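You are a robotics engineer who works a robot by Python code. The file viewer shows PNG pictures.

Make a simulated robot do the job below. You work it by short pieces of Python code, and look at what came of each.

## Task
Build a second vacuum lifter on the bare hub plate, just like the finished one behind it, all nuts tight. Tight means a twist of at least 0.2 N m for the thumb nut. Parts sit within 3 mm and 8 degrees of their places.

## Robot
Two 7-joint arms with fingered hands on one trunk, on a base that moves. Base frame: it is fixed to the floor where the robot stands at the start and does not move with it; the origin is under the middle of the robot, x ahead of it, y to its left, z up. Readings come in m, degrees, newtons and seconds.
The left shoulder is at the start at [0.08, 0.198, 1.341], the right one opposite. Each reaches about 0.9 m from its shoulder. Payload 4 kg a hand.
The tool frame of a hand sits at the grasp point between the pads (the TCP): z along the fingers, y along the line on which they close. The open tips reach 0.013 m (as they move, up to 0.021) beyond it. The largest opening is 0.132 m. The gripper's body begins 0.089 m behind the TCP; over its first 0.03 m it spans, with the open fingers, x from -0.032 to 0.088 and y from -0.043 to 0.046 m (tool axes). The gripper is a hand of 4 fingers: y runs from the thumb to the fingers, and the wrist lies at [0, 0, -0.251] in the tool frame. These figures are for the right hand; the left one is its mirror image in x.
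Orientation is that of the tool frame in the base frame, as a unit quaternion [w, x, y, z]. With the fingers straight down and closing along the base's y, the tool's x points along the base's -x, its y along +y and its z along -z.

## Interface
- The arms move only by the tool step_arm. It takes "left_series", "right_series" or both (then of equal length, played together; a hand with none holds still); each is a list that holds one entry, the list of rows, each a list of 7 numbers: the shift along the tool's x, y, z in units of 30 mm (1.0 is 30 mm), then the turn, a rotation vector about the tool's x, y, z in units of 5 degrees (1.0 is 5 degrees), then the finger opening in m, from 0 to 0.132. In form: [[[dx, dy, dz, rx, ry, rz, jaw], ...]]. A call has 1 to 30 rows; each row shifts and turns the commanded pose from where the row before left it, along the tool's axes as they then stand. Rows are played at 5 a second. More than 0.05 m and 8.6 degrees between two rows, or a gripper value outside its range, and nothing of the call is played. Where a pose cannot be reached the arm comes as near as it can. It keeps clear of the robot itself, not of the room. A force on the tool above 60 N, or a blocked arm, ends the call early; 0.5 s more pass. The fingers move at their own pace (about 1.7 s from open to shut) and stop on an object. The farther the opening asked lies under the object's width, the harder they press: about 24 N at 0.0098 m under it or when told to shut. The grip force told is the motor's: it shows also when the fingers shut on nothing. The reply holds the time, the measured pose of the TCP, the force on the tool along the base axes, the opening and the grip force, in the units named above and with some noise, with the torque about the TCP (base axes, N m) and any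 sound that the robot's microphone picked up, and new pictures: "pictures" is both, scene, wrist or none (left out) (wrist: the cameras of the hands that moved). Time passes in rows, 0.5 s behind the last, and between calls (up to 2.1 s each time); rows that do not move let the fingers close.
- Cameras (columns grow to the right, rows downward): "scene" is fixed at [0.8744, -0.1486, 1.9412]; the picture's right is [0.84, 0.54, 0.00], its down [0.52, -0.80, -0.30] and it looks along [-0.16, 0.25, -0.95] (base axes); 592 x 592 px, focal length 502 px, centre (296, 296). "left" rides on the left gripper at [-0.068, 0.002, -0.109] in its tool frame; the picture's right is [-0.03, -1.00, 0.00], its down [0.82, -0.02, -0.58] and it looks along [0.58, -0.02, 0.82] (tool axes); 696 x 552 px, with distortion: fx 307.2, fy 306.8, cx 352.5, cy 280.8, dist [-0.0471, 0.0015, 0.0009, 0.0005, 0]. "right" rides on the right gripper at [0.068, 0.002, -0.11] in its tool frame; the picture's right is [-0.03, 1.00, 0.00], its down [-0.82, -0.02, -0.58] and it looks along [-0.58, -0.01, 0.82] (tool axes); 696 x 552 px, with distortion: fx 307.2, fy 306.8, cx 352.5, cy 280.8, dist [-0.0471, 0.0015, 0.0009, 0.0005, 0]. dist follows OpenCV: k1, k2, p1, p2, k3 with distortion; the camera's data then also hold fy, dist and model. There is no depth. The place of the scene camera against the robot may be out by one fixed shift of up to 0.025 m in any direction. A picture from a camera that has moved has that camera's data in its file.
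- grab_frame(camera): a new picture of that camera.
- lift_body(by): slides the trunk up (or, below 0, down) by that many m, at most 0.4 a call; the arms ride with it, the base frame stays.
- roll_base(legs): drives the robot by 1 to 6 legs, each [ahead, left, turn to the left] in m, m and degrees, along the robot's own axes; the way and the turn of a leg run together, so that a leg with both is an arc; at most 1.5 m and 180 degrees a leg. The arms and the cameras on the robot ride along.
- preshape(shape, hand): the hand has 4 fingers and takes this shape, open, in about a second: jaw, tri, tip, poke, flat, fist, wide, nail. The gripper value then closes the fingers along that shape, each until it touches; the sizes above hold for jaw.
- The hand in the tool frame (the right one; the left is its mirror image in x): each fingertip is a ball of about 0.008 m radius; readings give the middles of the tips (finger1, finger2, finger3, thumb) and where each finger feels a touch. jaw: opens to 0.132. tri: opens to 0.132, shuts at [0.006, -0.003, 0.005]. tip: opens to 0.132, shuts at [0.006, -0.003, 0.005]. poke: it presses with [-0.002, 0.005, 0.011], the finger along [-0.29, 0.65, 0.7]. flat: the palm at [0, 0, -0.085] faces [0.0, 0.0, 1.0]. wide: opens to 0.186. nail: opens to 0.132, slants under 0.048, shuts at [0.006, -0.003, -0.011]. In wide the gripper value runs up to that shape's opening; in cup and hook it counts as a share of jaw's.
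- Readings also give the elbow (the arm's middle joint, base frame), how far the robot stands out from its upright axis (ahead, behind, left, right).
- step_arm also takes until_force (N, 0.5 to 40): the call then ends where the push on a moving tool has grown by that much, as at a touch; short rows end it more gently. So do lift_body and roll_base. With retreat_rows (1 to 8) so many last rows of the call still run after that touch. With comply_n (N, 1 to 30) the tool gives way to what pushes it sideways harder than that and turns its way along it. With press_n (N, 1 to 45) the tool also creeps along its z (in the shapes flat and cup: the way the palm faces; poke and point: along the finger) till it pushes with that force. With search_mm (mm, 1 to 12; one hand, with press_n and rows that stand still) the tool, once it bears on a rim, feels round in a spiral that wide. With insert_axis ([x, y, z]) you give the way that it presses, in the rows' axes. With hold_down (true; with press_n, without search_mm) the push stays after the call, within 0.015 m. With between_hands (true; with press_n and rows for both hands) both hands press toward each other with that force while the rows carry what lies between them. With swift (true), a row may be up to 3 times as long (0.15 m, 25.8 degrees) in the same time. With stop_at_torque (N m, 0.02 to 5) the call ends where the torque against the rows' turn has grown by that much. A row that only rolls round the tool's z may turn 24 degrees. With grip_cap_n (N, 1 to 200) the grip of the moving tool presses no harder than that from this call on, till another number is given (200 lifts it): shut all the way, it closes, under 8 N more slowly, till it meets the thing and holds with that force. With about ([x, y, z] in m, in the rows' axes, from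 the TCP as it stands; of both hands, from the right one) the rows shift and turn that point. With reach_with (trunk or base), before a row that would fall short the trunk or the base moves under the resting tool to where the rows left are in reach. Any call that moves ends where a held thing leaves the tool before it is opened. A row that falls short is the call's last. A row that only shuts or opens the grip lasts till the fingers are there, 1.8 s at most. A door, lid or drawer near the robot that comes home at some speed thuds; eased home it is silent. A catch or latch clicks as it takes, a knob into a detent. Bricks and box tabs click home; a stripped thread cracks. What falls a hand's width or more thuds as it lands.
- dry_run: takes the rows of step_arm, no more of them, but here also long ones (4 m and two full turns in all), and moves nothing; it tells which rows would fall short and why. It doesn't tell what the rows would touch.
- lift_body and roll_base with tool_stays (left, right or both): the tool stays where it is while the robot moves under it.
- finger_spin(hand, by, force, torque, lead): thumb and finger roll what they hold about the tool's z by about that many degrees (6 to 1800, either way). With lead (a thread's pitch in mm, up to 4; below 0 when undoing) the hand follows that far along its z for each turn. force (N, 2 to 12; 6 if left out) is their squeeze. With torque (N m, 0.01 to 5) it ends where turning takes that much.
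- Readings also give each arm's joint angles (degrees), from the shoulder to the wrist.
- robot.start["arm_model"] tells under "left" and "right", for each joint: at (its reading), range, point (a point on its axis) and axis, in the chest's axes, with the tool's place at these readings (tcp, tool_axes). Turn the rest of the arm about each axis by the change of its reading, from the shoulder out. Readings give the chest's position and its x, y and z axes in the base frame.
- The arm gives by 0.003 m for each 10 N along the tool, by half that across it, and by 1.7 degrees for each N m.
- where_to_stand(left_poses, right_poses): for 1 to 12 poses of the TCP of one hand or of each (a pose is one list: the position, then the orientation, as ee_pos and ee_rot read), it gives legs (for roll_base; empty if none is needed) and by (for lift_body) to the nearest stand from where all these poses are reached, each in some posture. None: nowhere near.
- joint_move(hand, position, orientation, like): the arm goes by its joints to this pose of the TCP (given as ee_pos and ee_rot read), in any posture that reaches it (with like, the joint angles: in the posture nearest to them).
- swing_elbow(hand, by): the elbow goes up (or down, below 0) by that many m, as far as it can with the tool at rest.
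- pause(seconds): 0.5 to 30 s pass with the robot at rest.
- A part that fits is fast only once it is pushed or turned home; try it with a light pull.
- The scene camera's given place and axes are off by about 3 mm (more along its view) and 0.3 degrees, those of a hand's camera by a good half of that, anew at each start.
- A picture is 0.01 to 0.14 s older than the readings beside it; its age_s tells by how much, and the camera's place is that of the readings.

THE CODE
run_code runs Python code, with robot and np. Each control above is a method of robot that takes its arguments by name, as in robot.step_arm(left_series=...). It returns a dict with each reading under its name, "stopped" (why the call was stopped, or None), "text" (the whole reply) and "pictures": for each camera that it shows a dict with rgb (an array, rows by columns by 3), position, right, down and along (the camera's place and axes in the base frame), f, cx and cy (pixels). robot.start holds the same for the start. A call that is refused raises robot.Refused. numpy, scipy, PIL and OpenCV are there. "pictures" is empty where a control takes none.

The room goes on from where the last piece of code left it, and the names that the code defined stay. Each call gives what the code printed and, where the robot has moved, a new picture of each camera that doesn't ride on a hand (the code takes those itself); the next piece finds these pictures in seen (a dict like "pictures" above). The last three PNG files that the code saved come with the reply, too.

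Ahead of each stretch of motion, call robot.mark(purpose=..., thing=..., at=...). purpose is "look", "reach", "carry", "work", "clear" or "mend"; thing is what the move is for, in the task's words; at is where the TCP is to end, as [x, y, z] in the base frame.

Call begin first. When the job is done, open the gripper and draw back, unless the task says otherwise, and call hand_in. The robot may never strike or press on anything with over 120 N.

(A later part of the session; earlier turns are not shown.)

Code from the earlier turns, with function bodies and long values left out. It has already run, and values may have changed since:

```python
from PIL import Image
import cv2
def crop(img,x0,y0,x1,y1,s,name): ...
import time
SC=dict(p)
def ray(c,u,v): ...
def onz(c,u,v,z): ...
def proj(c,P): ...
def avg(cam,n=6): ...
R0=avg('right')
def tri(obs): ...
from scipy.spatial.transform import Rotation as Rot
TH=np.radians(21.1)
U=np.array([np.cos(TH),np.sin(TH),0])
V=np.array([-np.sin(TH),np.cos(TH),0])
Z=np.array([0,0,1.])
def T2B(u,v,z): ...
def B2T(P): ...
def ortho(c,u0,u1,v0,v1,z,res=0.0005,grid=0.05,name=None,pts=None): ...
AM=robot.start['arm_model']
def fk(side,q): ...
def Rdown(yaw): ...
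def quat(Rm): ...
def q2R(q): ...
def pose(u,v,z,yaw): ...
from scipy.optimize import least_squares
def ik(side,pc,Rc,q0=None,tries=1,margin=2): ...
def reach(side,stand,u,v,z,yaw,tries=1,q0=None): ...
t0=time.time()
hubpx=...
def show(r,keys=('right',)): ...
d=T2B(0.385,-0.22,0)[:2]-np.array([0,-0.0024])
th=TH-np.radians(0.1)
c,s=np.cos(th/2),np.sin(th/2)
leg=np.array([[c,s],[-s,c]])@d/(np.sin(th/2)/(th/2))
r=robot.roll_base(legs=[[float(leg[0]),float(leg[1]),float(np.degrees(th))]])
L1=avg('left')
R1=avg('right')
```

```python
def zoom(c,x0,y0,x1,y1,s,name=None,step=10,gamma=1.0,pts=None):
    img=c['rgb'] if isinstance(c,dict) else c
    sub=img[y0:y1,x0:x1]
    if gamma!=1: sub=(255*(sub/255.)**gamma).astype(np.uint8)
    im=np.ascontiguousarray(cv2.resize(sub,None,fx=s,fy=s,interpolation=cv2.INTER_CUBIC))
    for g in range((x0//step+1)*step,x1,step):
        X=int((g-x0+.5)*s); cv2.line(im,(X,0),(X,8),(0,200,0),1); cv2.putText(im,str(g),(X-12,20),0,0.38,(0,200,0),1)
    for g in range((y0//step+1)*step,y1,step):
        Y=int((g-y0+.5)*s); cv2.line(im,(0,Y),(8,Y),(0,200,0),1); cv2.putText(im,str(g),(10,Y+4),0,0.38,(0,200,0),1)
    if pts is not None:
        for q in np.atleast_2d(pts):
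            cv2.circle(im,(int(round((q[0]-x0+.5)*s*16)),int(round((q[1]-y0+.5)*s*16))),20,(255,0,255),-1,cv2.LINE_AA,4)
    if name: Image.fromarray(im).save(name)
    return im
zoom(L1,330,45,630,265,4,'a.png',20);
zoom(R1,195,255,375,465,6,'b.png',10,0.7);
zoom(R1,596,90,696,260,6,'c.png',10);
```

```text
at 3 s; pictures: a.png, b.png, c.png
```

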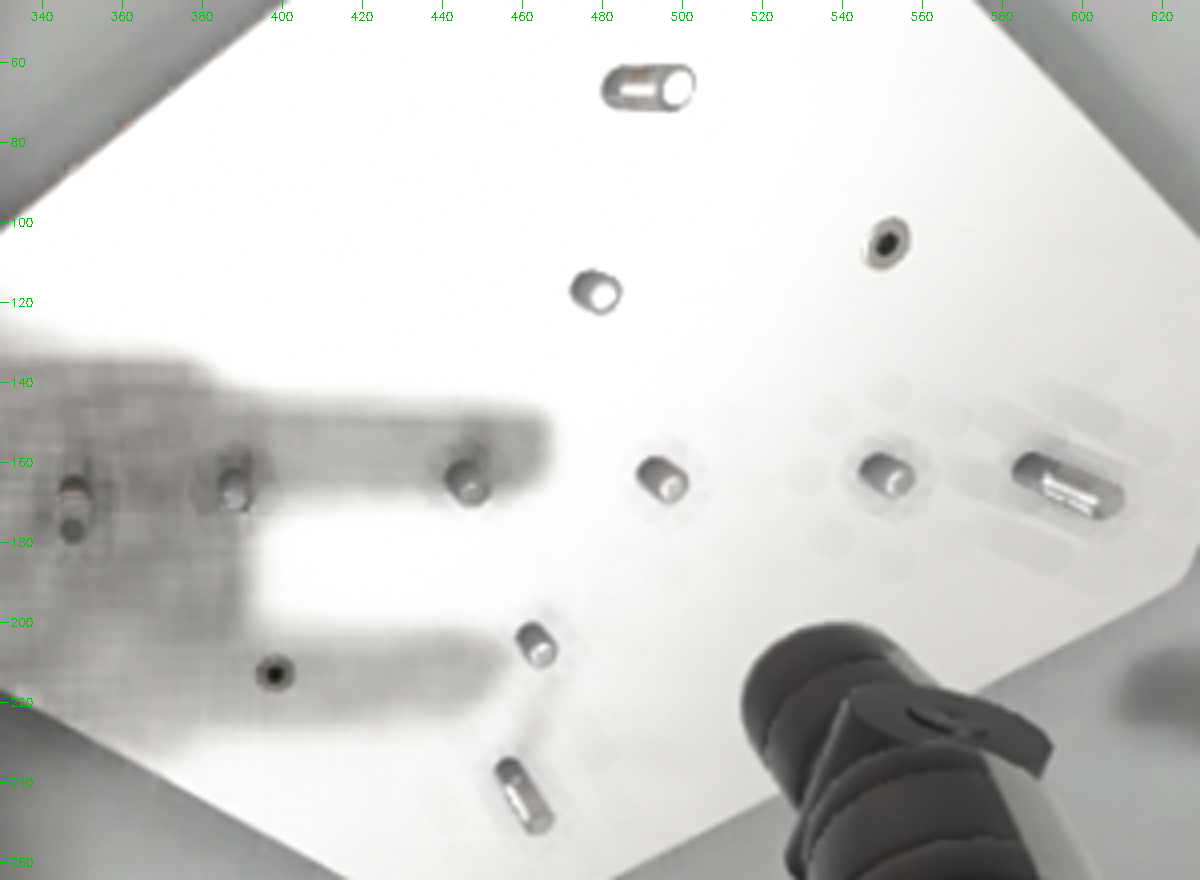

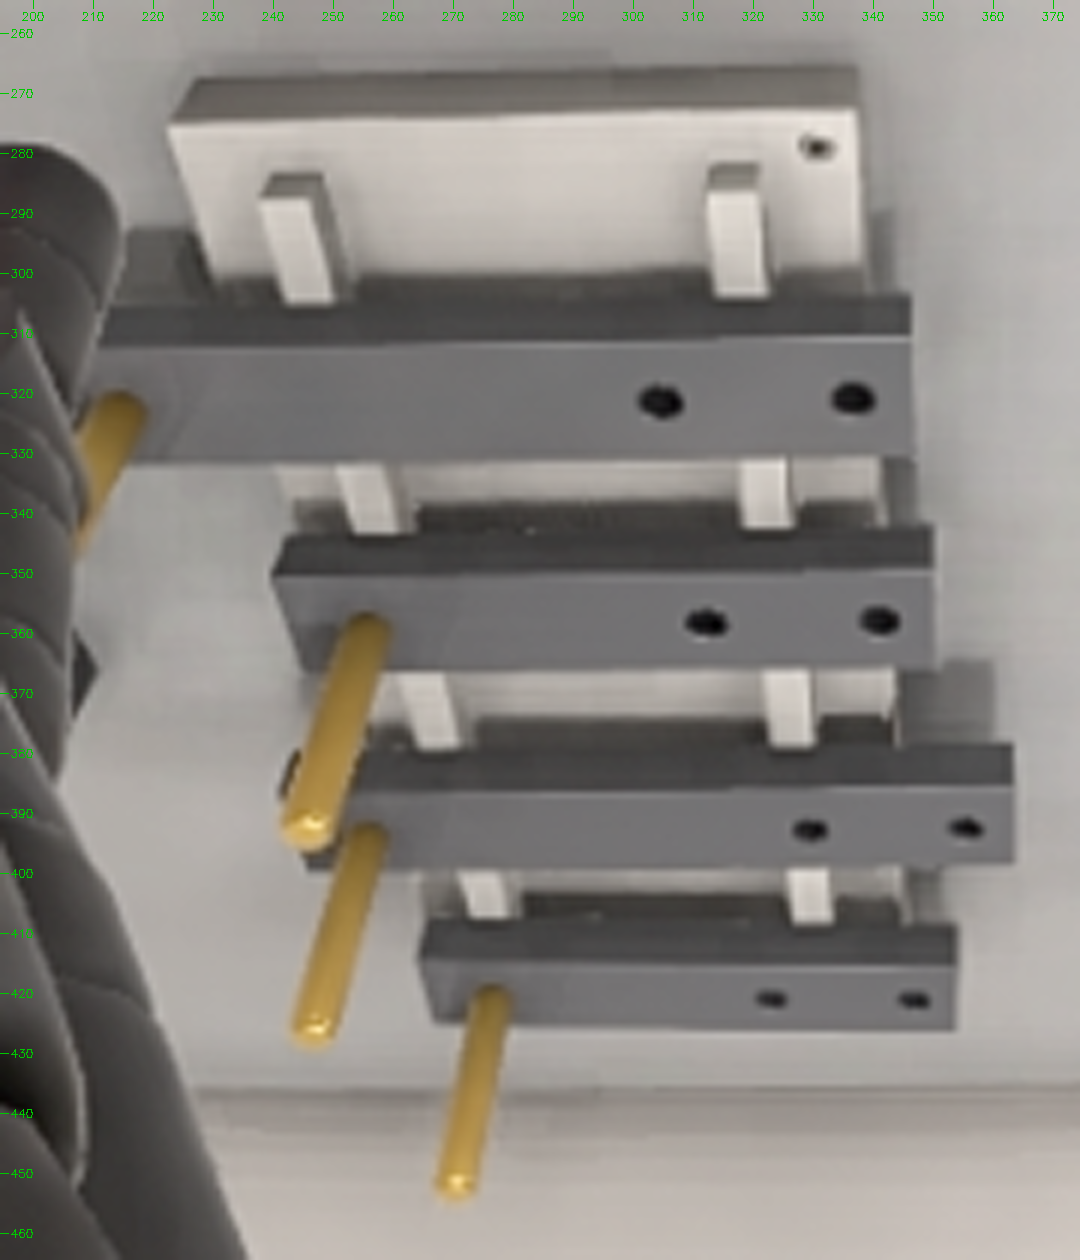

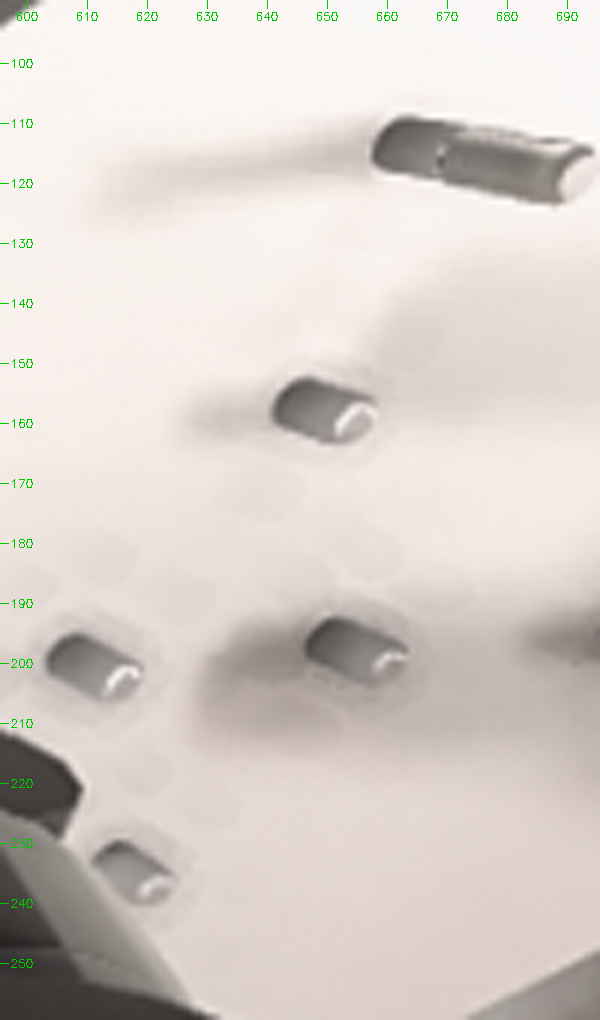

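```python
def T3(obs):
    P,e=tri(obs); return B2T(P).round(4),[tuple(x) for x in np.array(e).tolist()]
print('sN top',T3([(L1,(464.5,249.5)),(R1,(691.5,118.3))]))
print('sN base',T3([(L1,(456.7,237)),(R1,(662,113.3))]))
print('dN top',T3([(L1,(465,207)),(R1,(655,159.3))]))
print('dN base',T3([(L1,(462.5,204)),(R1,(645.5,156.5))]))
print('bL top',T3([(L1,(447.5,166.5)),(R1,(660.7,200.3))]))
print('bR top',T3([(L1,(497.5,165.3)),(R1,(616,203))]))
print('dF top',T3([(L1,(480.3,118)),(R1,(621.5,237.5))]))
def sc(u,v,z): return tuple(proj(SC,T2B(u,v,z))[0])
def ob(x,y): return sc(1.08-y*0.00025,-0.33-x*0.00025,0.885)
for n,a,b in [('A1d',(336.7,320.8),(188,852)),('A1s',(304.6,321.3),(304,852)),('A2d',(341.2,357.8),(182,654)),('A2s',(312.3,358.3),(295,655)),('A3d',(355.5,392.3),(129,423)),('A3s',(329.5,392.8),(244,424)),('A4d',(346.8,421),(175,188)),('A4s',(323,421),(289,193)),('A2p',(245.7,392.5),(521,633)),('A3p',(247,426),(571,396)),('A4p',(270.3,451.5),(516,168))]:
    print(n,T3([(R1,a),(SC,ob(*b))]))
print('nut',T3([(R1,(237,184.5)),(R0,(361,479))]),T3([(R1,(237,184.5)),(R0,(361,479)),(SC,(289.6,447.3))]))
print('red',T3([(R1,(181,68)),(R0,(341,482.3))]),T3([(R1,(181,68)),(R0,(341,482.3)),(SC,(253.6,441))]))
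print('white',T3([(R1,(66.5,68.5)),(R0,(302,488))]))
def zof(c,uv,u=None,v=None):
    o,d=ray(c,*uv); o=B2T(o); d=B2T(d)
    t=(u-o[0])/d[0] if v is None else ((u-o[0])*d[0]+(v-o[1])*d[1])/(d[0]**2+d[1]**2)
    return (o+t*d).round(4)
for z in (0.88,0.885):
    P=B2T(onz(R1,346.2,310.2,z)); print(P,zof(R1,(346.2,303.3),P[0]), B2T(onz(R1,347,330.5,z)))
```

```text
sN top (array([ 0.6972, -0.155 ,  0.8984]), [(-2.5, 4.4), (-6.3, 5.2)])
sN base (array([ 0.697 , -0.1555,  0.8769]), [(-2.0, 3.5), (-4.8, 4.2)])
dN top (array([ 0.7253, -0.1528,  0.8849]), [(-2.6, 4.1), (-4.6, 4.1)])
dN base (array([ 0.725 , -0.1535,  0.8773]), [(-2.2, 3.6), (-3.9, 3.6)])
bL top (array([ 0.754 , -0.1338,  0.8865]), [(-2.6, 4.3), (-3.8, 3.4)])
bR top (array([ 0.7564, -0.1674,  0.886 ]), [(-2.8, 3.8), (-3.1, 3.3)])
dF top (array([ 0.7847, -0.1488,  0.8857]), [(-2.5, 3.6), (-2.3, 2.5)])
A1d (array([ 0.8672, -0.3769,  0.8836]), [(0.0, -0.0), (0.0, 0.0)])
A1s (array([ 0.867 , -0.4064,  0.8841]), [(0.5, 0.1), (-0.1, 0.2)])
A2d (array([ 0.9165, -0.3751,  0.8855]), [(-0.4, -0.1), (0.1, -0.2)])
A2s (array([ 0.916 , -0.404 ,  0.8863]), [(0.2, 0.0), (-0.0, 0.1)])
A3d (array([ 0.9741, -0.3617,  0.8865]), [(-0.6, -0.1), (0.1, -0.3)])
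A3s (array([ 0.9737, -0.3908,  0.887 ]), [(-0.3, -0.1), (0.1, -0.2)])
A4d (array([ 1.0326, -0.3733,  0.8871]), [(-0.5, -0.1), (0.1, -0.3)])
A4s (array([ 1.0311, -0.4023,  0.8878]), [(-0.0, -0.0), (0.0, -0.0)])
A2p (array([ 0.915 , -0.4607,  0.9274]), [(0.9, 0.3), (-0.2, 0.4)])
A3p (array([ 0.9719, -0.4726,  0.9279]), [(0.6, 0.2), (-0.2, 0.3)])
A4p (array([ 1.0269, -0.459 ,  0.9274]), [(0.2, 0.0), (-0.0, 0.1)])
nut (array([ 0.7389, -0.4421,  0.8786]), [(0.6, 0.0), (-0.2, 0.1)]) (array([ 0.7441, -0.4443,  0.8749]), [(0.7, 5.5), (-0.4, -0.9), (-1.4, -0.5)])
red (array([ 0.6677, -0.4461,  0.9085]), [(1.4, 0.2), (-0.4, 0.2)]) (array([ 0.6715, -0.4477,  0.9064]), [(2.5, 8.8), (-0.3, -0.2), (-1.8, -0.6)])
white (array([ 0.6635, -0.508 ,  0.9093]), [(1.5, 0.1), (-0.4, 0.3)])
[ 0.85744265 -0.36776929  0.88      ] [ 0.8574 -0.3679  0.8699] [ 0.88341673 -0.36784499  0.88      ]
[ 0.85316203 -0.36754187  0.885     ] [ 0.8532 -0.3677  0.8752] [ 0.87853653 -0.36761582  0.885     ]
at 3 s; pictures: none, as the robot has not moved
```

```python
from scipy.spatial.transform import Slerp
ST={}   # commanded state per side: p (table), yaw, open
last=r
def meas(r,side):
    Rm=q2R(r[side+'_ee_rot']); e=(Rot.from_euler('z',-TH)*Rot.from_matrix(Rm@np.diag([-1.,1,-1]))).as_euler('xyz',degrees=True)
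    return B2T(r[side+'_ee_pos']),e
for s_ in ('left','right'):
    p_,e_=meas(r,s_); ST[s_]=np.r_[p_,0.1,0,0,0.132]
# state: u,v,z,yaw,tilt_u,tilt_v,open
def SR(x): return Rot.from_euler('z',TH).as_matrix()@Rot.from_rotvec(np.radians([x[4],x[5],0])).as_matrix()@Rot.from_euler('z',np.radians(x[3])).as_matrix()@np.diag([-1.,1,-1])
def W(side,u=None,v=None,z=None,yaw=None,o=None,tu=None,tv=None,base=None):
    x=(ST[side] if base is None else base).copy()
    for i,a in enumerate((u,v,z,yaw,tu,tv,o)):
        if a is not None: x[i]=a
    return x
def dense(x0,wps,blend=0.03):
    P=[x0]+list(wps); out=[P[0]]
    for i in range(1,len(P)-1):
        a,b,c=P[i-1],P[i],P[i+1]
        la=max(np.linalg.norm((b-a)[:3]),1e-6); lc=max(np.linalg.norm((c-b)[:3]),1e-6)
        s=b+(a-b)*min(0.5,blend/la); e=b+(c-b)*min(0.5,blend/lc)
        for t in np.linspace(0,1,12): out.append((1-t)**2*s+2*t*(1-t)*b+t*t*e)
    out.append(P[-1]); return np.array(out)
def cost(D,vmax,wmax):
    d=np.diff(D,axis=0)
    return np.r_[0,np.cumsum(np.maximum.reduce([np.linalg.norm(d[:,:3],axis=1)/vmax,np.linalg.norm(d[:,3:6],axis=1)/wmax,abs(d[:,6])/0.02])+1e-9)]
def prof(n):
    w=np.ones(n)
    if n>=5: w[0]=w[-1]=0.35; w[1]=w[-2]=0.75
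    elif n>=3: w[0]=w[-1]=0.55
    return np.cumsum(w)/w.sum(), w.sum()
def nrows(C):
    n=1
    while prof(n)[1]<C: n+=1
    return n
def sample(D,C,n): 
    s=prof(n)[0]*C[-1]; return np.stack([np.interp(s,C,D[:,k]) for k in range(7)],1)
def torows(x0,X):
    rows=[]
    for x in X:
        R0_,R1_=SR(x0),SR(x)
        d=R0_.T@(T2B(*x[:3])-T2B(*x0[:3]))/0.03
        w=np.degrees(Rot.from_matrix(R0_.T@R1_).as_rotvec())/5
        rows.append([float(a) for a in np.r_[d,w,np.clip(x[6],0,0.132)]]); x0=x
    return rows
def plan(right=None,left=None,vmax=0.045,wmax=8.3,blend=0.03):
    DD={s:dense(ST[s],w,blend) for s,w in (('right',right),('left',left)) if w is not None}
    CC={s:cost(D,vmax,wmax) for s,D in DD.items()}
    n=max(nrows(C[-1]) for C in CC.values())
    return {s:sample(DD[s],CC[s],n) for s in DD}
def go(right=None,left=None,vmax=0.045,wmax=8.3,blend=0.03,dry=False,hold=0,**kw):
    global last
    XX=plan(right,left,vmax,wmax,blend)
    XX={s:np.vstack([X]+[X[-1:]]*hold) for s,X in XX.items()}
    RR={s:torows(ST[s],X) for s,X in XX.items()}
    n=len(next(iter(RR.values())))
    if dry:
        print(n,robot.dry_run(**{s+'_series':[R_[:30]] for s,R_ in RR.items()})['text']); return
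    for k in range(0,n,30):
        r=robot.step_arm(**{s+'_series':[R_[k:k+30]] for s,R_ in RR.items()},**kw); last=r
        for s in XX: ST[s]=XX[s][min(k+30,n)-1].copy()
        if r['stopped']:
            for s in XX: ST[s][:3]=meas(r,s)[0]
            break
    show(r,tuple(XX)); 
    for s in XX: print('  err mm',s,((meas(r,s)[0]-ST[s][:3])*1000).round(1),'rows',n)
    return r
VIEWS={'S':SC,'R0':R0,'L1':L1,'R1':R1}
for k in VIEWS: VIEWS[k]['cam']={'S':'scene','R':'right','L':'left'}[k[0]]
def snap(name,cam,n=6,save=True):
    c=avg(cam,n); c['cam']=cam; c['r']=last; VIEWS[name]=c
    if save: Image.fromarray(c['rgb']).save(name+'.png')
    return c
ims=[robot.grab_frame(camera='right')['pictures']['right'] for i in range(4)]
print([i['position'] for i in ims])
rw=[W('right',0.865,-0.423,0.955,-90,0.045)]; lw=[W('left',0.745,0.14,0.985,90)]
go(rw,lw,dry=True)
```

```text
[array([ 0.7558, -0.092 ,  1.0966]), array([ 0.7558, -0.092 ,  1.0966]), array([ 0.7558, -0.092 ,  1.0966]), array([ 0.7558, -0.092 ,  1.0966])]
13 left hand would fall short: row 6, 7, 8, 9, 10, 11, 12, 13 (row 6: the arm would meet the robot's body; short by 0.009 m and 4.0 degrees; another posture of the arm reaches the last pose; with reach_with the robot looks for a place from which the rows are in reach)
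left fingertips at the last pose, as now bent (base frame): [[0.568, 0.389, 0.979], [0.581, 0.355, 0.979], [0.719, 0.409, 0.979], [0.705, 0.442, 0.979]]
right fingertips at the last pose, as now bent (base frame): [[1.02, -0.041, 0.95], [1.033, -0.075, 0.95], [0.895, -0.128, 0.951], [0.882, -0.095, 0.951]]
at 3 s; pictures: scene
```

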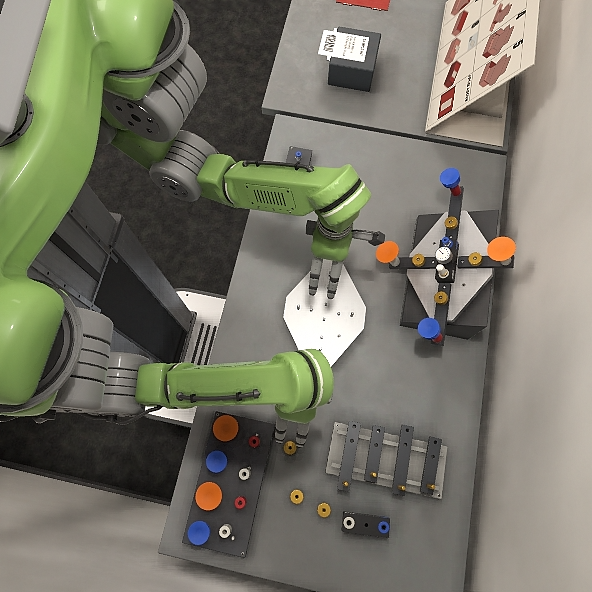

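```python
for tgt in [(0.78,0.16,0.97,90),(0.77,0.15,0.96,90),(0.80,0.17,0.98,90),(0.76,0.14,0.95,90),(0.80,0.14,0.98,90)]:
    print(tgt); go(None,[W('left',*tgt)],dry=True)
# model pose from the four nuts and cups
mp={'nL':(360+456/5-.5,150+361/5-.5),'nR':(360+403/5-.5,150+737/5-.5),'nN':(360+291/5-.5,150+546/5-.5),'nF':(360+576/5-.5,150+541/5-.5),
'dL':(360+455/5-.5,150+435/5-.5),'dR':(360+420/5-.5,150+686/5-.5),'dN':(360+365/5-.5,150+560/5-.5),'dF':(360+512/5-.5,150+558/5-.5)}
ml={'nL':(0,.087,.022),'nR':(0,-.087,.022),'nN':(-.059,0,.022),'nF':(.059,0,.022),'dL':(0,.058,.009),'dR':(0,-.058,.009),'dN':(-.03,0,.009),'dF':(.03,0,.009)}
def M2T(x,p): return Rot.from_euler('yz',x[3:5],degrees=True).apply(p)+x[:3]
f=lambda x: np.concatenate([proj(SC,T2B(*M2T(x,ml[k])))[0]-mp[k] for k in mp])
s=least_squares(f,[1.0,0.03,0.93,-25,0]); print(s.x,s.fun.round(1)); MX=s.x
for n,uv,ax in [('orN',(360+137/5-.5,150+509/5-.5),1),('orF',(360+708/5-.5,150+494/5-.5),1),('blL',(360+450/5-.5,150+132/5-.5),0),('blR',(360+345/5-.5,150+890/5-.5),0),('gauge',(360+415/5-.5,150+518/5-.5),0),('bluefit',(360+426/5-.5,150+451/5-.5),0),('sil',(360+402/5-.5,150+590/5-.5),0)]:
    g=lambda y: proj(SC,T2B(*M2T(MX,(y[0],0,y[1]) if ax else (0,y[0],y[1]))))[0]-uv
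    s=least_squares(g,[0,0.05]); y=s.x; print(n,y.round(4),M2T(MX,(y[0],0,y[1]) if ax else (0,y[0],y[1])).round(3))
```

```text
(0.78, 0.16, 0.97, 90)
13 left hand would fall short: row 6, 7, 8, 9, 10, 11, 12, 13 (row 6: the arm would meet the robot's body; short by 0.015 m and 6.0 degrees; another posture of the arm reaches the last pose; with reach_with the robot looks for a place from which the rows are in reach)
left fingertips at the last pose, as now bent (base frame): [[0.593, 0.42, 0.964], [0.606, 0.386, 0.964], [0.744, 0.44, 0.964], [0.731, 0.474, 0.964]]
(0.77, 0.15, 0.96, 90)
13 left hand would fall short: row 6, 7, 8, 9, 10, 11, 12, 13 (row 6: the arm would meet the robot's body; short by 0.011 m and 4.0 degrees; another posture of the arm reaches the last pose; with reach_with the robot looks for a place from which the rows are in reach)
left fingertips at the last pose, as now bent (base frame): [[0.587, 0.407, 0.954], [0.6, 0.374, 0.954], [0.738, 0.427, 0.954], [0.725, 0.461, 0.954]]
(0.8, 0.17, 0.98, 90)
13 left hand would fall short: row 6, 7, 8, 9, 10, 11, 12, 13 (row 6: the arm would meet the robot's body; short by 0.018 m and 7.0 degrees; another posture of the arm reaches the last pose; with reach_with the robot looks for a place from which the rows are in reach)
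left fingertips at the last pose, as now bent (base frame): [[0.608, 0.437, 0.974], [0.621, 0.403, 0.974], [0.759, 0.457, 0.974], [0.746, 0.49, 0.974]]
(0.76, 0.14, 0.95, 90)
13 left hand would fall short: row 6, 7, 8, 9, 10, 11, 12, 13 (row 6: the arm would meet the robot's body; short by 0.006 m and 3.0 degrees; another posture of the arm reaches the last pose; with reach_with the robot looks for a place from which the rows are in reach)
left fingertips at the last pose, as now bent (base frame): [[0.581, 0.394, 0.944], [0.594, 0.36, 0.944], [0.732, 0.414, 0.944], [0.719, 0.448, 0.944]]
(0.8, 0.14, 0.98, 90)
13 left hand would fall short: row 6, 7, 8, 9, 10, 11, 12, 13 (row 6: the arm would meet the robot's body; short by 0.003 m and 1.0 degrees; another posture of the arm reaches the last pose; with reach_with the robot looks for a place from which the rows are in reach)
left fingertips at the last pose, as now bent (base frame): [[0.619, 0.408, 0.974], [0.632, 0.375, 0.974], [0.77, 0.429, 0.974], [0.757, 0.462, 0.974]]
[ 9.99020820e-01 -8.80275287e-03  9.44470724e-01 -2.99848728e+01
 -4.63708096e-01] [-0.1 -0.2 -0.1  0.4  0.2  0.1 -0.   0.4 -0.1 -0.1 -0.  -0.2  0.4 -0.3
 -0.4 -0.2]
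orN [-0.1152  0.0621] [ 0.868 -0.008  0.941]
orF [0.1159 0.0645] [ 1.067 -0.009  1.058]
blL [0.1678 0.0727] [0.964 0.159 1.007]
blR [-0.1667  0.0675] [ 0.964 -0.175  1.003]
gauge [0.0008 0.0465] [ 0.976 -0.008  0.985]
bluefit [0.0324 0.0446] [0.977 0.024 0.983]
sil [-0.0331  0.0501] [ 0.974 -0.042  0.988]
at 3 s; pictures: scene
```

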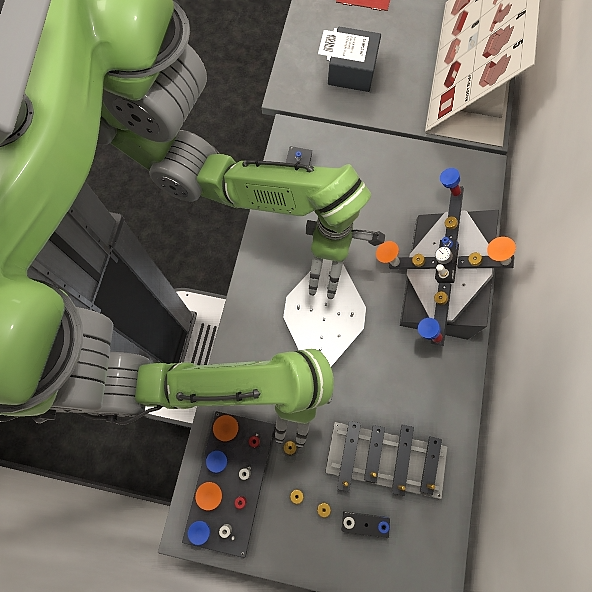

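```python
def chest(r):
    return np.array(r['chest position']),np.array(r['chest axes']).T
def ikx(side,x,q0,tries=1):
    cp,cR=chest(last)
    return ik(side,cR.T@(T2B(*x[:3])-cp),cR.T@SR(x),q0=q0,tries=tries)
for tgt in [(0.745,0.14,0.95,90),(0.745,0.14,0.98,90)]:
  for q0 in ([25,-50,93,70,110,157,-90],[25,-20,40,100,110,157,-90],[25,10,0,120,110,157,-90]):
    e,q=ikx('left',W('left',*tgt),q0); print(tgt,round(e,1),q.round(0),fk('left',q)[2][[2,3]].round(3).tolist())
x=W('left',0.745,0.14,0.95,90)
print(robot.where_to_stand(left_poses=[list(T2B(*x[:3]))+quat(SR(x))])['text'])
go(None,[W('left',0.745,0.14,0.95,90)],dry=True,vmax=0.01)
go(None,[W('left',0.79,0.0,0.95,30),W('left',0.79,0.14,0.94,90)],dry=True)
```

```text
(0.745, 0.14, 0.95, 90) 0.0 [ 29. -41.  84.  70. 119. 149. -90.] [[-0.018, 0.145, -0.127], [0.106, 0.212, -0.226]]
(0.745, 0.14, 0.95, 90) 0.0 [  29.  -34.   73.   79.  108.  162. -101.] [[-0.004, 0.152, -0.139], [0.112, 0.216, -0.248]]
(0.745, 0.14, 0.95, 90) 0.0 [  29.  -34.   73.   79.  108.  162. -101.] [[-0.004, 0.152, -0.139], [0.112, 0.216, -0.248]]
(0.745, 0.14, 0.98, 90) 0.0 [ 29. -43.  92.  67. 114. 155. -95.] [[-0.022, 0.142, -0.122], [0.109, 0.214, -0.206]]
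(0.745, 0.14, 0.98, 90) 0.0 [  29.  -40.   87.   71.  108.  162. -101.] [[-0.016, 0.146, -0.128], [0.112, 0.216, -0.218]]
(0.745, 0.14, 0.98, 90) 0.0 [  29.  -40.   87.   71.  108.  162. -101.] [[-0.016, 0.146, -0.128], [0.112, 0.216, -0.218]]
legs: []
by: 0.0
24 left hand would fall short: row 11, 12, 13, 14, 15, 16, 17, 18, 19, 20, 21, 22, 23 (row 11: the arm would meet the robot's body; short by 0.008 m and 3.0 degrees; another posture of the arm reaches the last pose; with reach_with the robot looks for a place from which the rows are in reach)
left fingertips at the last pose, as now bent (base frame): [[0.568, 0.389, 0.944], [0.581, 0.355, 0.944], [0.719, 0.409, 0.944], [0.706, 0.442, 0.944]]
13 every row is in reach
left fingertips at the last pose, as now bent (base frame): [[0.609, 0.405, 0.934], [0.622, 0.371, 0.934], [0.76, 0.425, 0.934], [0.747, 0.459, 0.934]]
at 3 s; pictures: scene
```

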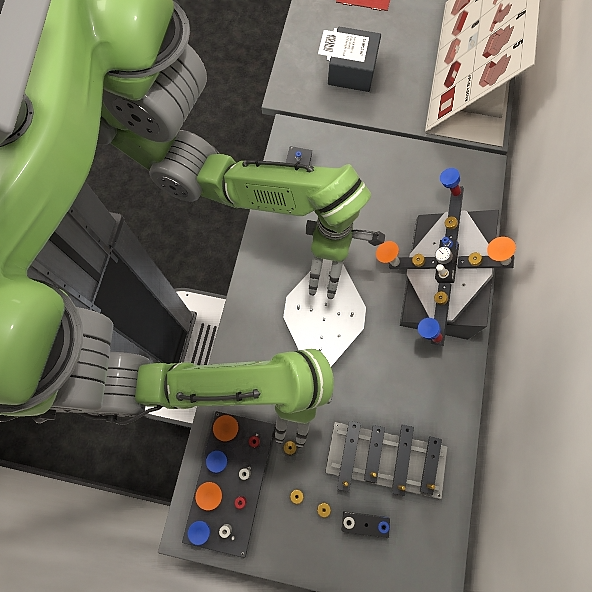

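```python
def ok(right=None,left=None,**kw):
    XX=plan(right,left,**kw); RR={s:torows(ST[s],X) for s,X in XX.items()}
    t=robot.dry_run(**{s+'_series':[R_[:30]] for s,R_ in RR.items()})['text'].split('\n')
    t=[l for l in t if 'fingertips' not in l]; print(len(next(iter(RR.values()))),t)
    return 'every row is in reach' in t[0]
lw=[W('left',0.77,0.0,0.945,20,0.07),W('left',0.775,0.14,0.935,90,0.06)]
if ok(rw,lw):
    robot.mark(purpose='reach',thing='first long arm',at=list(T2B(0.865,-0.423,0.955)))
    go(rw,lw)
    snap('R2','right');snap('L2','left')
```

```text
14 ['every row is in reach']
t 7.5 stop None
 right T[ 0.8627 -0.4234  0.9562] rpy[  0.    0.  -89.8] F[-0.1  0.5  0.7] M[ 0.02 -0.02  0.  ] open 0.0445 grip 0.0 q[  2 -17  71  60 117 151 115]
 left T[0.7745 0.1411 0.9334] rpy[ 0.1 -0.1 90.1] F[ 0.7 -0.4 -0.4] M[0.01 0.01 0.  ] open 0.0605 grip 0.0 q[ 26 -29  70  72 119 149 -88]
  | left joints allow a turn about the tool's z of: [90.0, -270.0] | right joints allow a turn about the tool's z of: [60.0, -300.0]
  err mm right [-2.3 -0.4  1.2] rows 14
  err mm left [-0.5  1.1 -1.6] rows 14
at 8 s; pictures: scene, R2.png, L2.png
```

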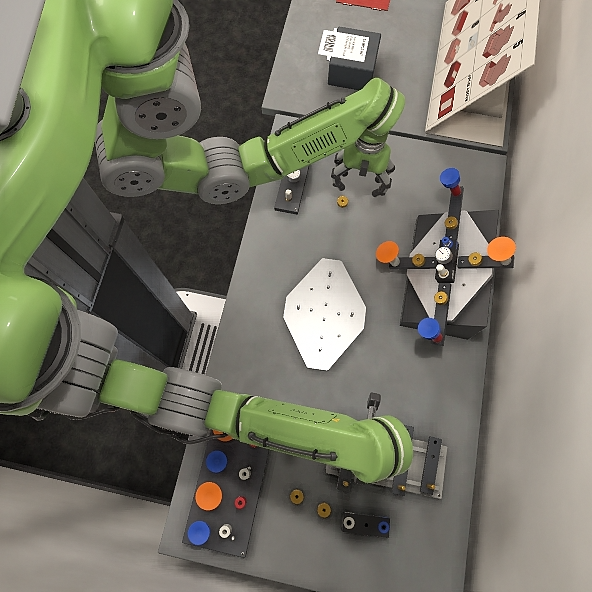

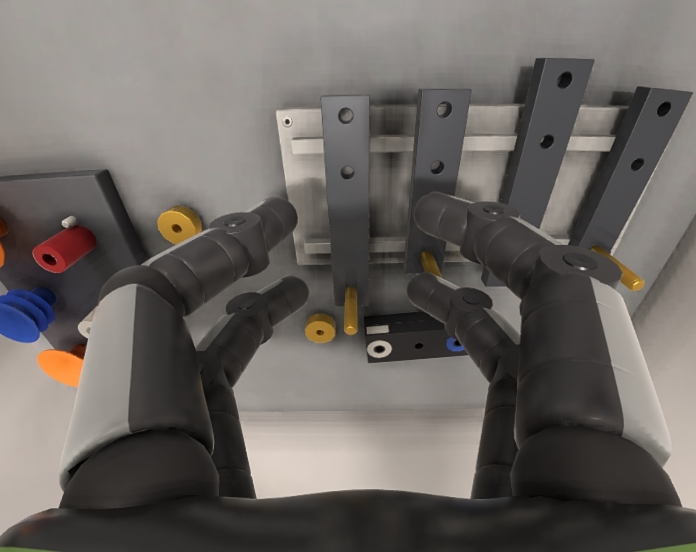

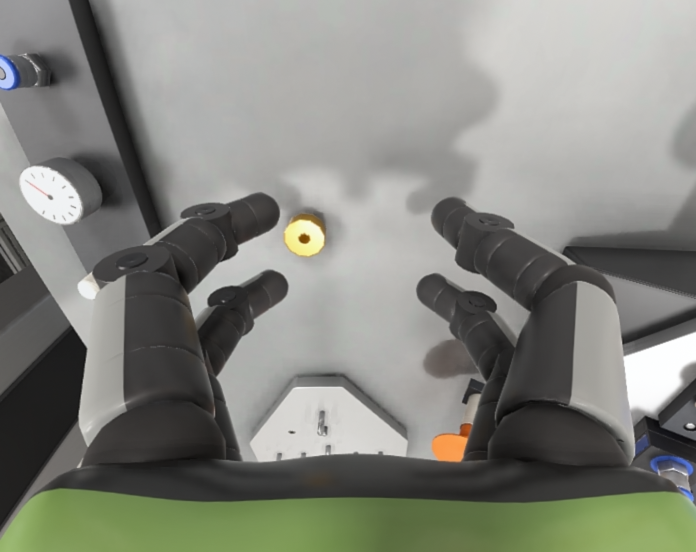

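```python
from scipy.ndimage import map_coordinates,gaussian_filter
VIEWS['R0']['r']=robot.start; VIEWS['R1']['r']=r; VIEWS['L1']['r']=r
def CR(c): return np.array([c['right'],c['down'],c['along']]).T
for k,c in VIEWS.items():
    if c['cam']!='scene':
        s=c['cam']; Rt=q2R(c['r'][s+'_ee_rot']); print(k,(Rt.T@(c['position']-c['r'][s+'_ee_pos'])*1000).round(1),Rot.from_matrix(Rt.T@CR(c)).as_euler('xyz',degrees=True).round(2))
def circ(c,uv,z,rad,pol=0,win=0.35,arc=None,chan=None,it=3,show_=None,sig=0.6):
    # fit a horizontal circle at height z to image edges; pol=+1: brighter outside; returns pixel of centre, T centre, radius, rms
    g=c['rgb'].astype(float); g=g.mean(2) if chan is None else g@np.array(chan,float)
    g=gaussian_filter(g,sig)
    C=B2T(onz(c,uv[0],uv[1],z))[:2]
    ang=np.radians(np.arange(0,360,7.5)) if arc is None else np.radians(np.arange(arc[0],arc[1],5.))
    dirs=np.stack([np.cos(ang),np.sin(ang)],1)
    for _ in range(it):
        rs=rad*(1+np.linspace(-win,win,41))
        P=C+dirs[:,None,:]*rs[None,:,None]
        q=proj(c,(P[...,0,None]*U+P[...,1,None]*V+z*Z).reshape(-1,3))
        I=map_coordinates(g,[q[:,1],q[:,0]],order=3,mode='nearest',prefilter=False).reshape(len(ang),-1)
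        G=np.gradient(I,axis=1); G=abs(G) if pol==0 else G*pol
        j=G.argmax(1); w=G.max(1); good=(j>0)&(j<40)&(w>0.25*np.median(w))
        E=(C+dirs*rs[j][:,None])[good]
        s=least_squares(lambda x:(np.linalg.norm(E-x[:2],axis=1)-x[2])*1000,np.r_[C,rad],loss='soft_l1',f_scale=0.1,x_scale=1e-3)
        C=s.x[:2];rad=s.x[2]
    pc=proj(c,T2B(*C,z))[0]
    if show_ is not None: show_.append(proj(c,E[:,0,None]*U+E[:,1,None]*V+z*Z))
    return pc,C,rad,np.median(abs(s.fun)),good.mean()
R2=VIEWS['R2'];L2=VIEWS['L2']
OBS={}  # (view,point)->(px,sigma)
sh=[]
for n,uv in dict(A1d=(346,115.5),A1s=(348,172),A2d=(445,109.5),A2s=(437,167),A3d=(564.5,79),A3s=(546.5,141.5),A4d=(663.5,108),A4s=(637,164)).items():
    o=circ(R2,uv,0.886,0.0037,1,show_=sh); print(n,o[0].round(1),o[1].round(4),round(o[2]*2000,1),o[3:]); OBS['R2',n]=(o[0],0.3)
for n,uv in dict(A1d=(336.7,320.8),A1s=(304.6,321.3),A2d=(341.2,357.8),A2s=(312.3,358.3),A3d=(355.5,392.3),A3s=(329.5,392.8),A4d=(346.8,421),A4s=(323,421)).items():
    o=circ(R1,uv,0.886,0.0037,1); print(n,o[0].round(1),o[1].round(4),round(o[2]*2000,1),o[3:]); OBS['R1',n]=(o[0],0.3)
zoom(R2,270,50,480,200,5,'a.png',pts=np.vstack(sh),gamma=0.7);
zoom(R2,290,270,480,380,6,'b.png',gamma=0.7);
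zoom(R2,20,190,220,290,6,'c.png');
```

```text
R0 [  69.     0.8 -109.9] [-35.26   0.    91.42]
L1 [ -68.2    1.9 -106.9] [-3.527e+01 -1.000e-02 -9.146e+01]
R1 [  69.8    1.  -110.3] [-3.536e+01  4.000e-02  9.141e+01]
R2 [  68.2    1.3 -110. ] [-3.522e+01  6.000e-02  9.148e+01]
L2 [ -70.1    3.2 -107.4] [-35.35   0.15 -91.48]
A1d [345.5 115.4] [ 0.8598 -0.3756] 8.1 (np.float64(0.06962758307222555), np.float64(1.0))
A1s [347.  171.8] [ 0.8597 -0.4052] 8.0 (np.float64(0.07385231414118801), np.float64(0.8125))
A2d [443.5 109.3] [ 0.911  -0.3735] 8.1 (np.float64(0.07880895638231761), np.float64(0.8958333333333334))
A2s [436.5 166.7] [ 0.9111 -0.4032] 7.9 (np.float64(0.06978042407969777), np.float64(0.7916666666666666))
A3d [564.2  79.7] [ 0.9711 -0.3597] 7.4 (np.float64(0.06396187635599576), np.float64(1.0))
A3s [546.6 141.3] [ 0.9711 -0.3895] 7.2 (np.float64(0.06337635638443409), np.float64(1.0))
A4d [663.5 108.7] [ 1.0318 -0.3717] 7.3 (np.float64(0.062128242469806874), np.float64(1.0))
A4s [636.9 164. ] [ 1.0305 -0.4015] 7.2 (np.float64(0.06612905332042777), np.float64(1.0))
A1d [336.8 321. ] [ 0.8652 -0.3766] 6.5 (np.float64(0.05827907133815029), np.float64(1.0))
A1s [304.7 321.6] [ 0.8654 -0.4064] 6.7 (np.float64(0.049740874666370956), np.float64(1.0))
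A2d [341.2 358. ] [ 0.9163 -0.3747] 6.7 (np.float64(0.11599690322744352), np.float64(1.0))
A2s [312.3 358.4] [ 0.9164 -0.4043] 6.7 (np.float64(0.13061251500396265), np.float64(1.0))
A3d [355.6 392.6] [ 0.9754 -0.361 ] 5.8 (np.float64(0.12992705541174243), np.float64(1.0))
A3s [329.6 393. ] [ 0.9756 -0.3905] 6.5 (np.float64(0.0570990982631369), np.float64(1.0))
A4d [347.  421.2] [ 1.0351 -0.3726] 6.3 (np.float64(0.08244256767915266), np.float64(1.0))
A4s [323.2 421. ] [ 1.0343 -0.4025] 6.3 (np.float64(0.060022815935817465), np.float64(1.0))
at 8 s; pictures: a.png, b.png, c.png
```

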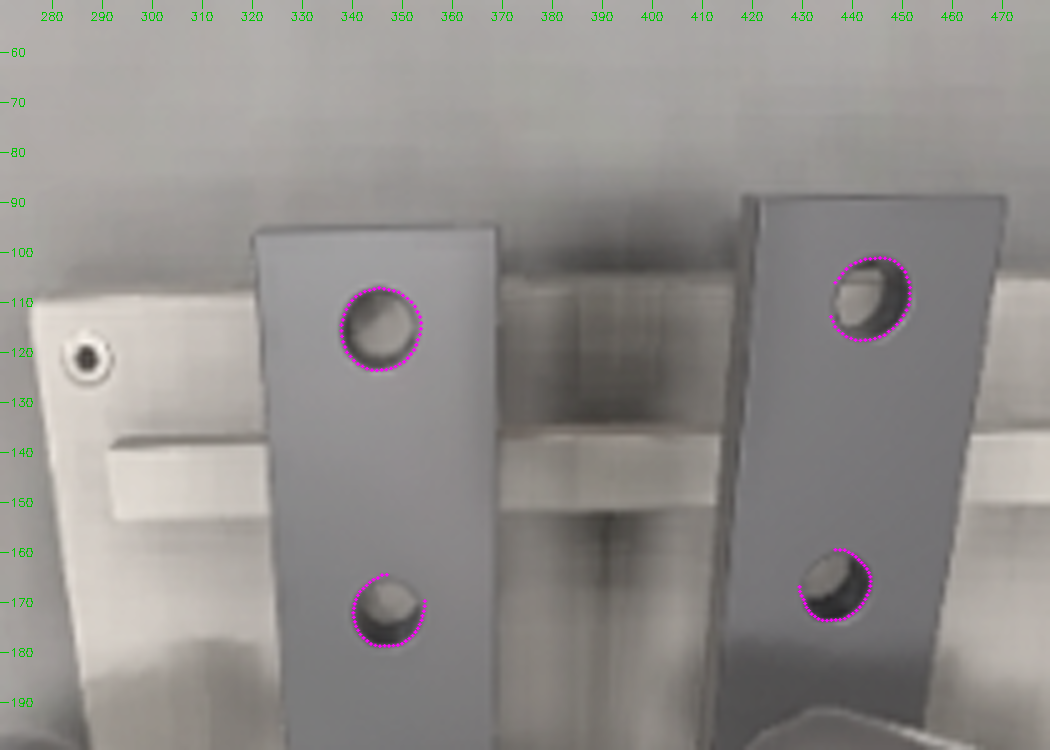

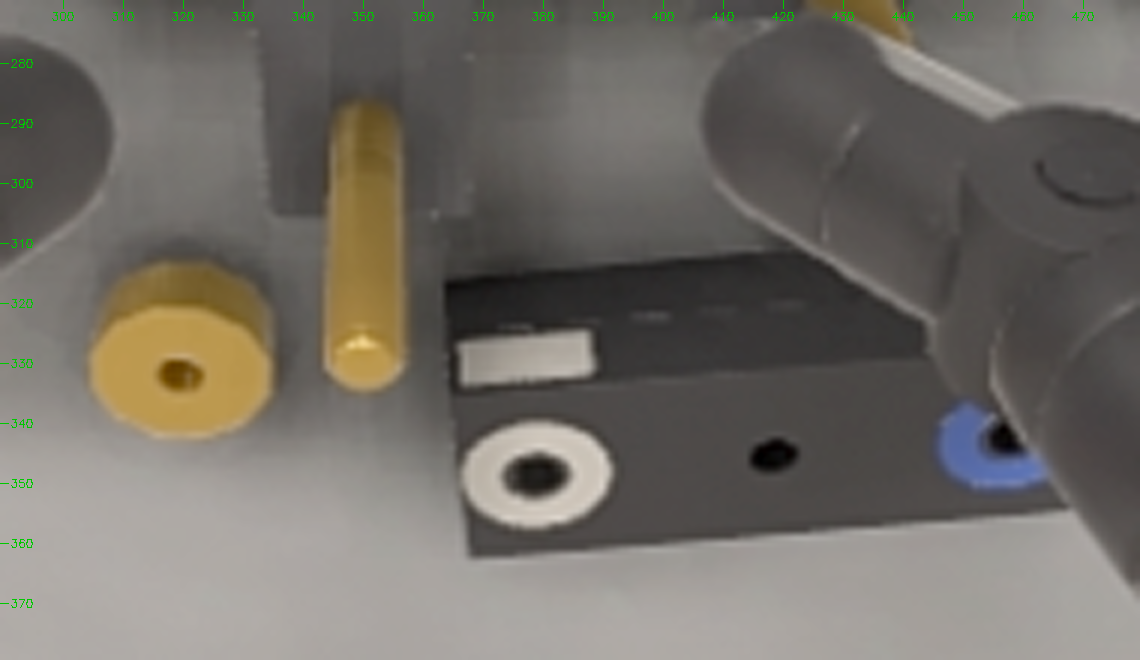

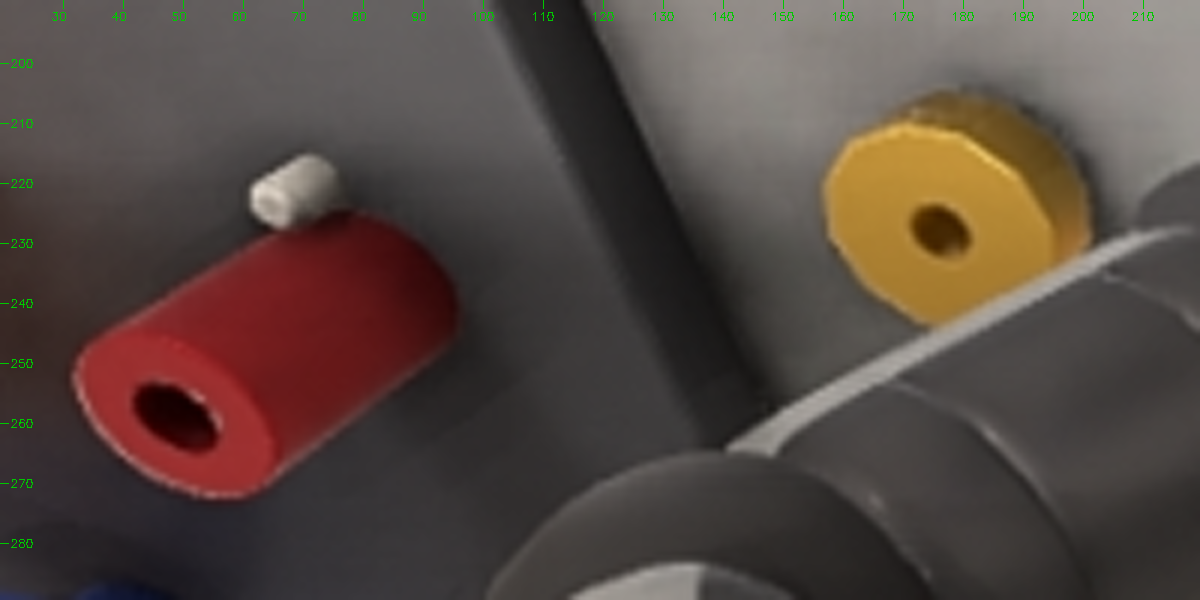

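```python
def add(view,name,uv,z=None,rad=None,pol=0,sig=0.4,**kw):
    c=cor(VIEWS[view])
    if z is not None:
        o=circ(c,uv,z,rad,pol,**kw); print(view,name,o[0].round(1),o[1].round(4),'d %.1f'%(o[2]*2000),'rms %.2f good %.2f'%o[3:]); uv=o[0]
    OBS[view,name]=(np.array(uv,float),sig)
CAL={'right':np.zeros(6),'left':np.zeros(6),'scene':np.zeros(6)}
def cor(c,x=None,y=None):
    if c.get('corrected'): return c
    x=CAL[c['cam']] if x is None else x
    if y is None: y=c.get('dv',np.zeros(6))
    x=x+y
    R_=CR(c); d=dict(c); d['position']=c['position']+R_@x[:3]/1000
    R_=R_@Rot.from_rotvec(np.radians(x[3:])).as_matrix(); d['right'],d['down'],d['along']=R_.T; d['corrected']=True
    return d
PTS={}
def BA(vs=(0.2,0.03),verbose=True,extra=None):
    from collections import Counter
    cnt=Counter(p for v,p in OBS)
    pn=[p for p in cnt if cnt[p]>=2]; vn=sorted({v for v,p in OBS if p in pn}); cn=['right','left','scene']
    for p_ in pn:
        if p_ not in PTS: PTS[p_]=B2T(tri([(cor(VIEWS[v]),OBS[v,q][0]) for v,q in OBS if q==p_])[0])
    x0=np.r_[np.concatenate([CAL[c] for c in cn]),np.concatenate([VIEWS[v].get('dv',np.zeros(6)) for v in vn]),np.concatenate([PTS[p]*1000 for p in pn])]
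    idx={v:[(pn.index(p),OBS[w,p][0],OBS[w,p][1],p) for w,p in OBS if w==v and p in pn] for v in vn}
    MB=np.array([U,V,Z])
    def f(x,rep=False):
        cal=x[:18].reshape(3,6); dv=x[18:18+6*len(vn)].reshape(-1,6); P=x[18+6*len(vn):].reshape(-1,3)/1000
        res=[cal[0]/[1.8,1.8,1.8,.2,.2,.2],cal[1]/[1.8,1.8,1.8,.2,.2,.2],cal[2]/[5,5,8,.3,.3,.3],(dv/([vs[0]]*3+[vs[1]]*3)).ravel()]
        for i,v in enumerate(vn):
            c=cor(VIEWS[v],cal[cn.index(VIEWS[v]['cam'])],dv[i]); I=idx[v]
            e=proj(c,P[[a[0] for a in I]]@MB)-np.array([a[1] for a in I])
            res.append((e/np.array([a[2] for a in I])[:,None]).ravel())
            if rep: print(v,'rms %.2f'%np.sqrt((e**2).mean()),'dv',dv[i].round(2),[(a[3],b.round(1).tolist()) for a,b in zip(I,e) if abs(b).max()>2*a[2]])
        if extra: res.append(extra({p:P[i] for i,p in enumerate(pn)}))
        return np.concatenate(res)
    s=least_squares(f,x0,loss='soft_l1',f_scale=2.0); x=s.x
    sd=np.sqrt(np.diag(np.linalg.inv(s.jac.T@s.jac)))
    for i,c in enumerate(cn): CAL[c]=x[6*i:6*i+6]; print(c,CAL[c].round(2),'sd',sd[6*i:6*i+6].round(2))
    for i,v in enumerate(vn): VIEWS[v]['dv']=x[18+6*i:24+6*i]
    o=18+6*len(vn)
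    for i,p_ in enumerate(pn): PTS[p_]=x[o+3*i:o+3*i+3]/1000
    f(x,True)
    if verbose:
        for i,p_ in enumerate(pn):
            if verbose is True or p_.startswith(verbose): print(p_,PTS[p_].round(4),sd[o+3*i:o+3*i+3].round(1))
add('R2','N1',(176.3,228),0.875,0.003,1); add('R1','N1',(237,184.5),0.875,0.003,1); add('R0','N1',(361,479),sig=0.7); add('S','N1',(289.5,447.3),0.875,0.013,-1)
add('R2','SR1',(49,259),0.906,0.0042,1,chan=(1,0,0)); add('R1','SR1',(181,68),0.906,0.0042,1,chan=(1,0,0)); add('R0','SR1',(341,482.3),sig=0.6); add('S','SR1',(254,441),sig=0.5)
add('R1','SW1',(66.5,68.5),0.906,0.0042,1); add('R0','SW1',(302,488),sig=0.6); add('S','SW1',(243.7,473.5),sig=0.5)
add('R2','rk',(287,121.3),sig=0.3); add('R1','rk',(330.5,279),sig=0.4)
add('R2','N3',(319.7,331.8)); add('S','N3',(323.6,509.7),0.875,0.013,-1)
add('R2','Bw',(378.8,348.6)); add('R2','Bm',(418.3,345.3)); add('S','Bw',(348.5,522.1));add('S','Bm',(365.9,524.5))
for n,b in [('A1d',(188,852)),('A1s',(304,852)),('A2d',(182,654)),('A2s',(295,655)),('A3d',(129,423)),('A3s',(244,424)),('A4d',(175,188)),('A4s',(289,193))]: add('S',n,ob(*b),sig=0.5)
for n,a,b in [('sNt',(464.5,249.5),(691.5,118.3)),('sNb',(456.7,237),(662,113.3)),('dNt',(465,207),(655,159.3)),('bLt',(447.5,166.5),(660.7,200.3)),('bRt',(497.5,165.3),(616,203)),('dFt',(480.3,118),(621.5,237.5))]:
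    add('L1',n,a,sig=0.6);add('R1',n,b,sig=0.6)
add('L1','N4',(91,172),0.875,0.003,1);add('L2','N4',(304,238),0.875,0.003,1);add('S','N4',(342,200.6),sig=0.5)
add('L1','h1',(551.3,105.2),sig=0.3);add('L1','h2',(398.2,212.8),sig=0.3);add('S','h1',(338.7,335.2),sig=0.5);add('S','h2',(311,288.5),sig=0.5); add('L2','h2',(292,431.5),sig=0.6)
BA()
```

```text
R2 N1 [176.3 228.1] [ 0.7404 -0.4428] d 6.5 rms 0.05 good 1.00
R1 N1 [236.5 184.2] [ 0.7398 -0.4442] d 6.5 rms 0.06 good 1.00
S N1 [289.5 447.2] [ 0.7469 -0.4445] d 24.6 rms 0.20 good 1.00
R2 SR1 [ 48.8 259.2] [ 0.668  -0.4468] d 8.4 rms 0.07 good 1.00
R1 SR1 [181.3  68.2] [ 0.6676 -0.4478] d 8.8 rms 0.01 good 1.00
R1 SW1 [66.5 68.5] [ 0.6633 -0.5114] d 8.7 rms 0.00 good 1.00
S N3 [323.6 509.5] [ 0.8371 -0.5455] d 25.1 rms 0.22 good 1.00
L1 N4 [ 90.4 170.8] [0.7462 0.118 ] d 6.7 rms 0.06 good 1.00
L2 N4 [303.9 238.4] [0.7447 0.1244] d 6.6 rms 0.06 good 1.00
right [-1.08  0.52  3.69 -0.04 -0.01  0.01] sd [0.68 1.09 1.5  0.07 0.12 0.09]
left [-1.34  2.69 -1.32 -0.18 -0.04 -0.15] sd [0.93 1.27 1.45 0.19 0.17 0.17]
scene [-2.57  0.39 11.05 -0.05 -0.24 -0.19] sd [3.95 3.61 2.92 0.18 0.21 0.11]
L1 rms 0.19 dv [-0.03  0.01 -0.   -0.   -0.   -0.  ] []
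L2 rms 0.18 dv [ 0.02  0.01 -0.01 -0.   -0.    0.  ] []
R0 rms 0.15 dv [ 0.    0.01 -0.   -0.    0.   -0.  ] []
R1 rms 0.13 dv [-0.01 -0.02  0.03  0.   -0.    0.  ] []
R2 rms 0.06 dv [-0.01  0.02  0.01 -0.    0.   -0.  ] []
S rms 0.16 dv [-0.    0.    0.01 -0.   -0.   -0.  ] []
A1d [ 0.8588 -0.3771  0.8932] [0.4 0.4 2.1]
A1s [ 0.8587 -0.4051  0.8934] [0.4 0.3 2.1]
A2d [ 0.9072 -0.3752  0.8936] [0.6 0.4 2.1]
A2s [ 0.9072 -0.4032  0.8936] [0.6 0.4 2.1]
A3d [ 0.964  -0.3621  0.8932] [1.  0.4 2.3]
A3s [ 0.9639 -0.3903  0.8934] [0.9 0.4 2.2]
A4d [ 1.0216 -0.3735  0.8929] [1.4 0.5 2.4]
A4s [ 1.0202 -0.4017  0.8932] [1.3 0.5 2.3]
N1 [ 0.7413 -0.4439  0.8758] [0.3 0.3 2.1]
SR1 [ 0.6703 -0.4477  0.9061] [0.4 0.3 2. ]
SW1 [ 0.666  -0.51    0.9065] [0.5 0.7 2.1]
rk [ 0.8259 -0.3813  0.8755] [0.4 0.4 2.1]
N3 [ 0.8307 -0.5435  0.8752] [0.5 1.  2.4]
Bw [ 0.8807 -0.5543  0.8853] [0.5 1.1 2.3]
Bm [ 0.9138 -0.5515  0.885 ] [0.6 1.1 2.3]
sNt [ 0.6968 -0.1559  0.8978] [0.6 0.8 1.8]
sNb [ 0.6968 -0.1563  0.8761] [0.6 0.8 1.8]
dNt [ 0.7248 -0.1538  0.8839] [0.6 0.8 1.8]
bLt [ 0.7537 -0.1347  0.8849] [0.6 0.8 1.8]
bRt [ 0.756  -0.1687  0.8848] [0.6 0.8 1.8]
dFt [ 0.7845 -0.1499  0.8838] [0.6 0.8 1.9]
N4 [0.743  0.1215 0.8762] [0.5 0.5 2. ]
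h1 [ 0.7937 -0.1968  0.8768] [0.6 1.  2.4]
h2 [ 0.7153 -0.1065  0.8758] [0.5 0.8 2. ]
at 8 s; pictures: none, as the robot has not moved
```

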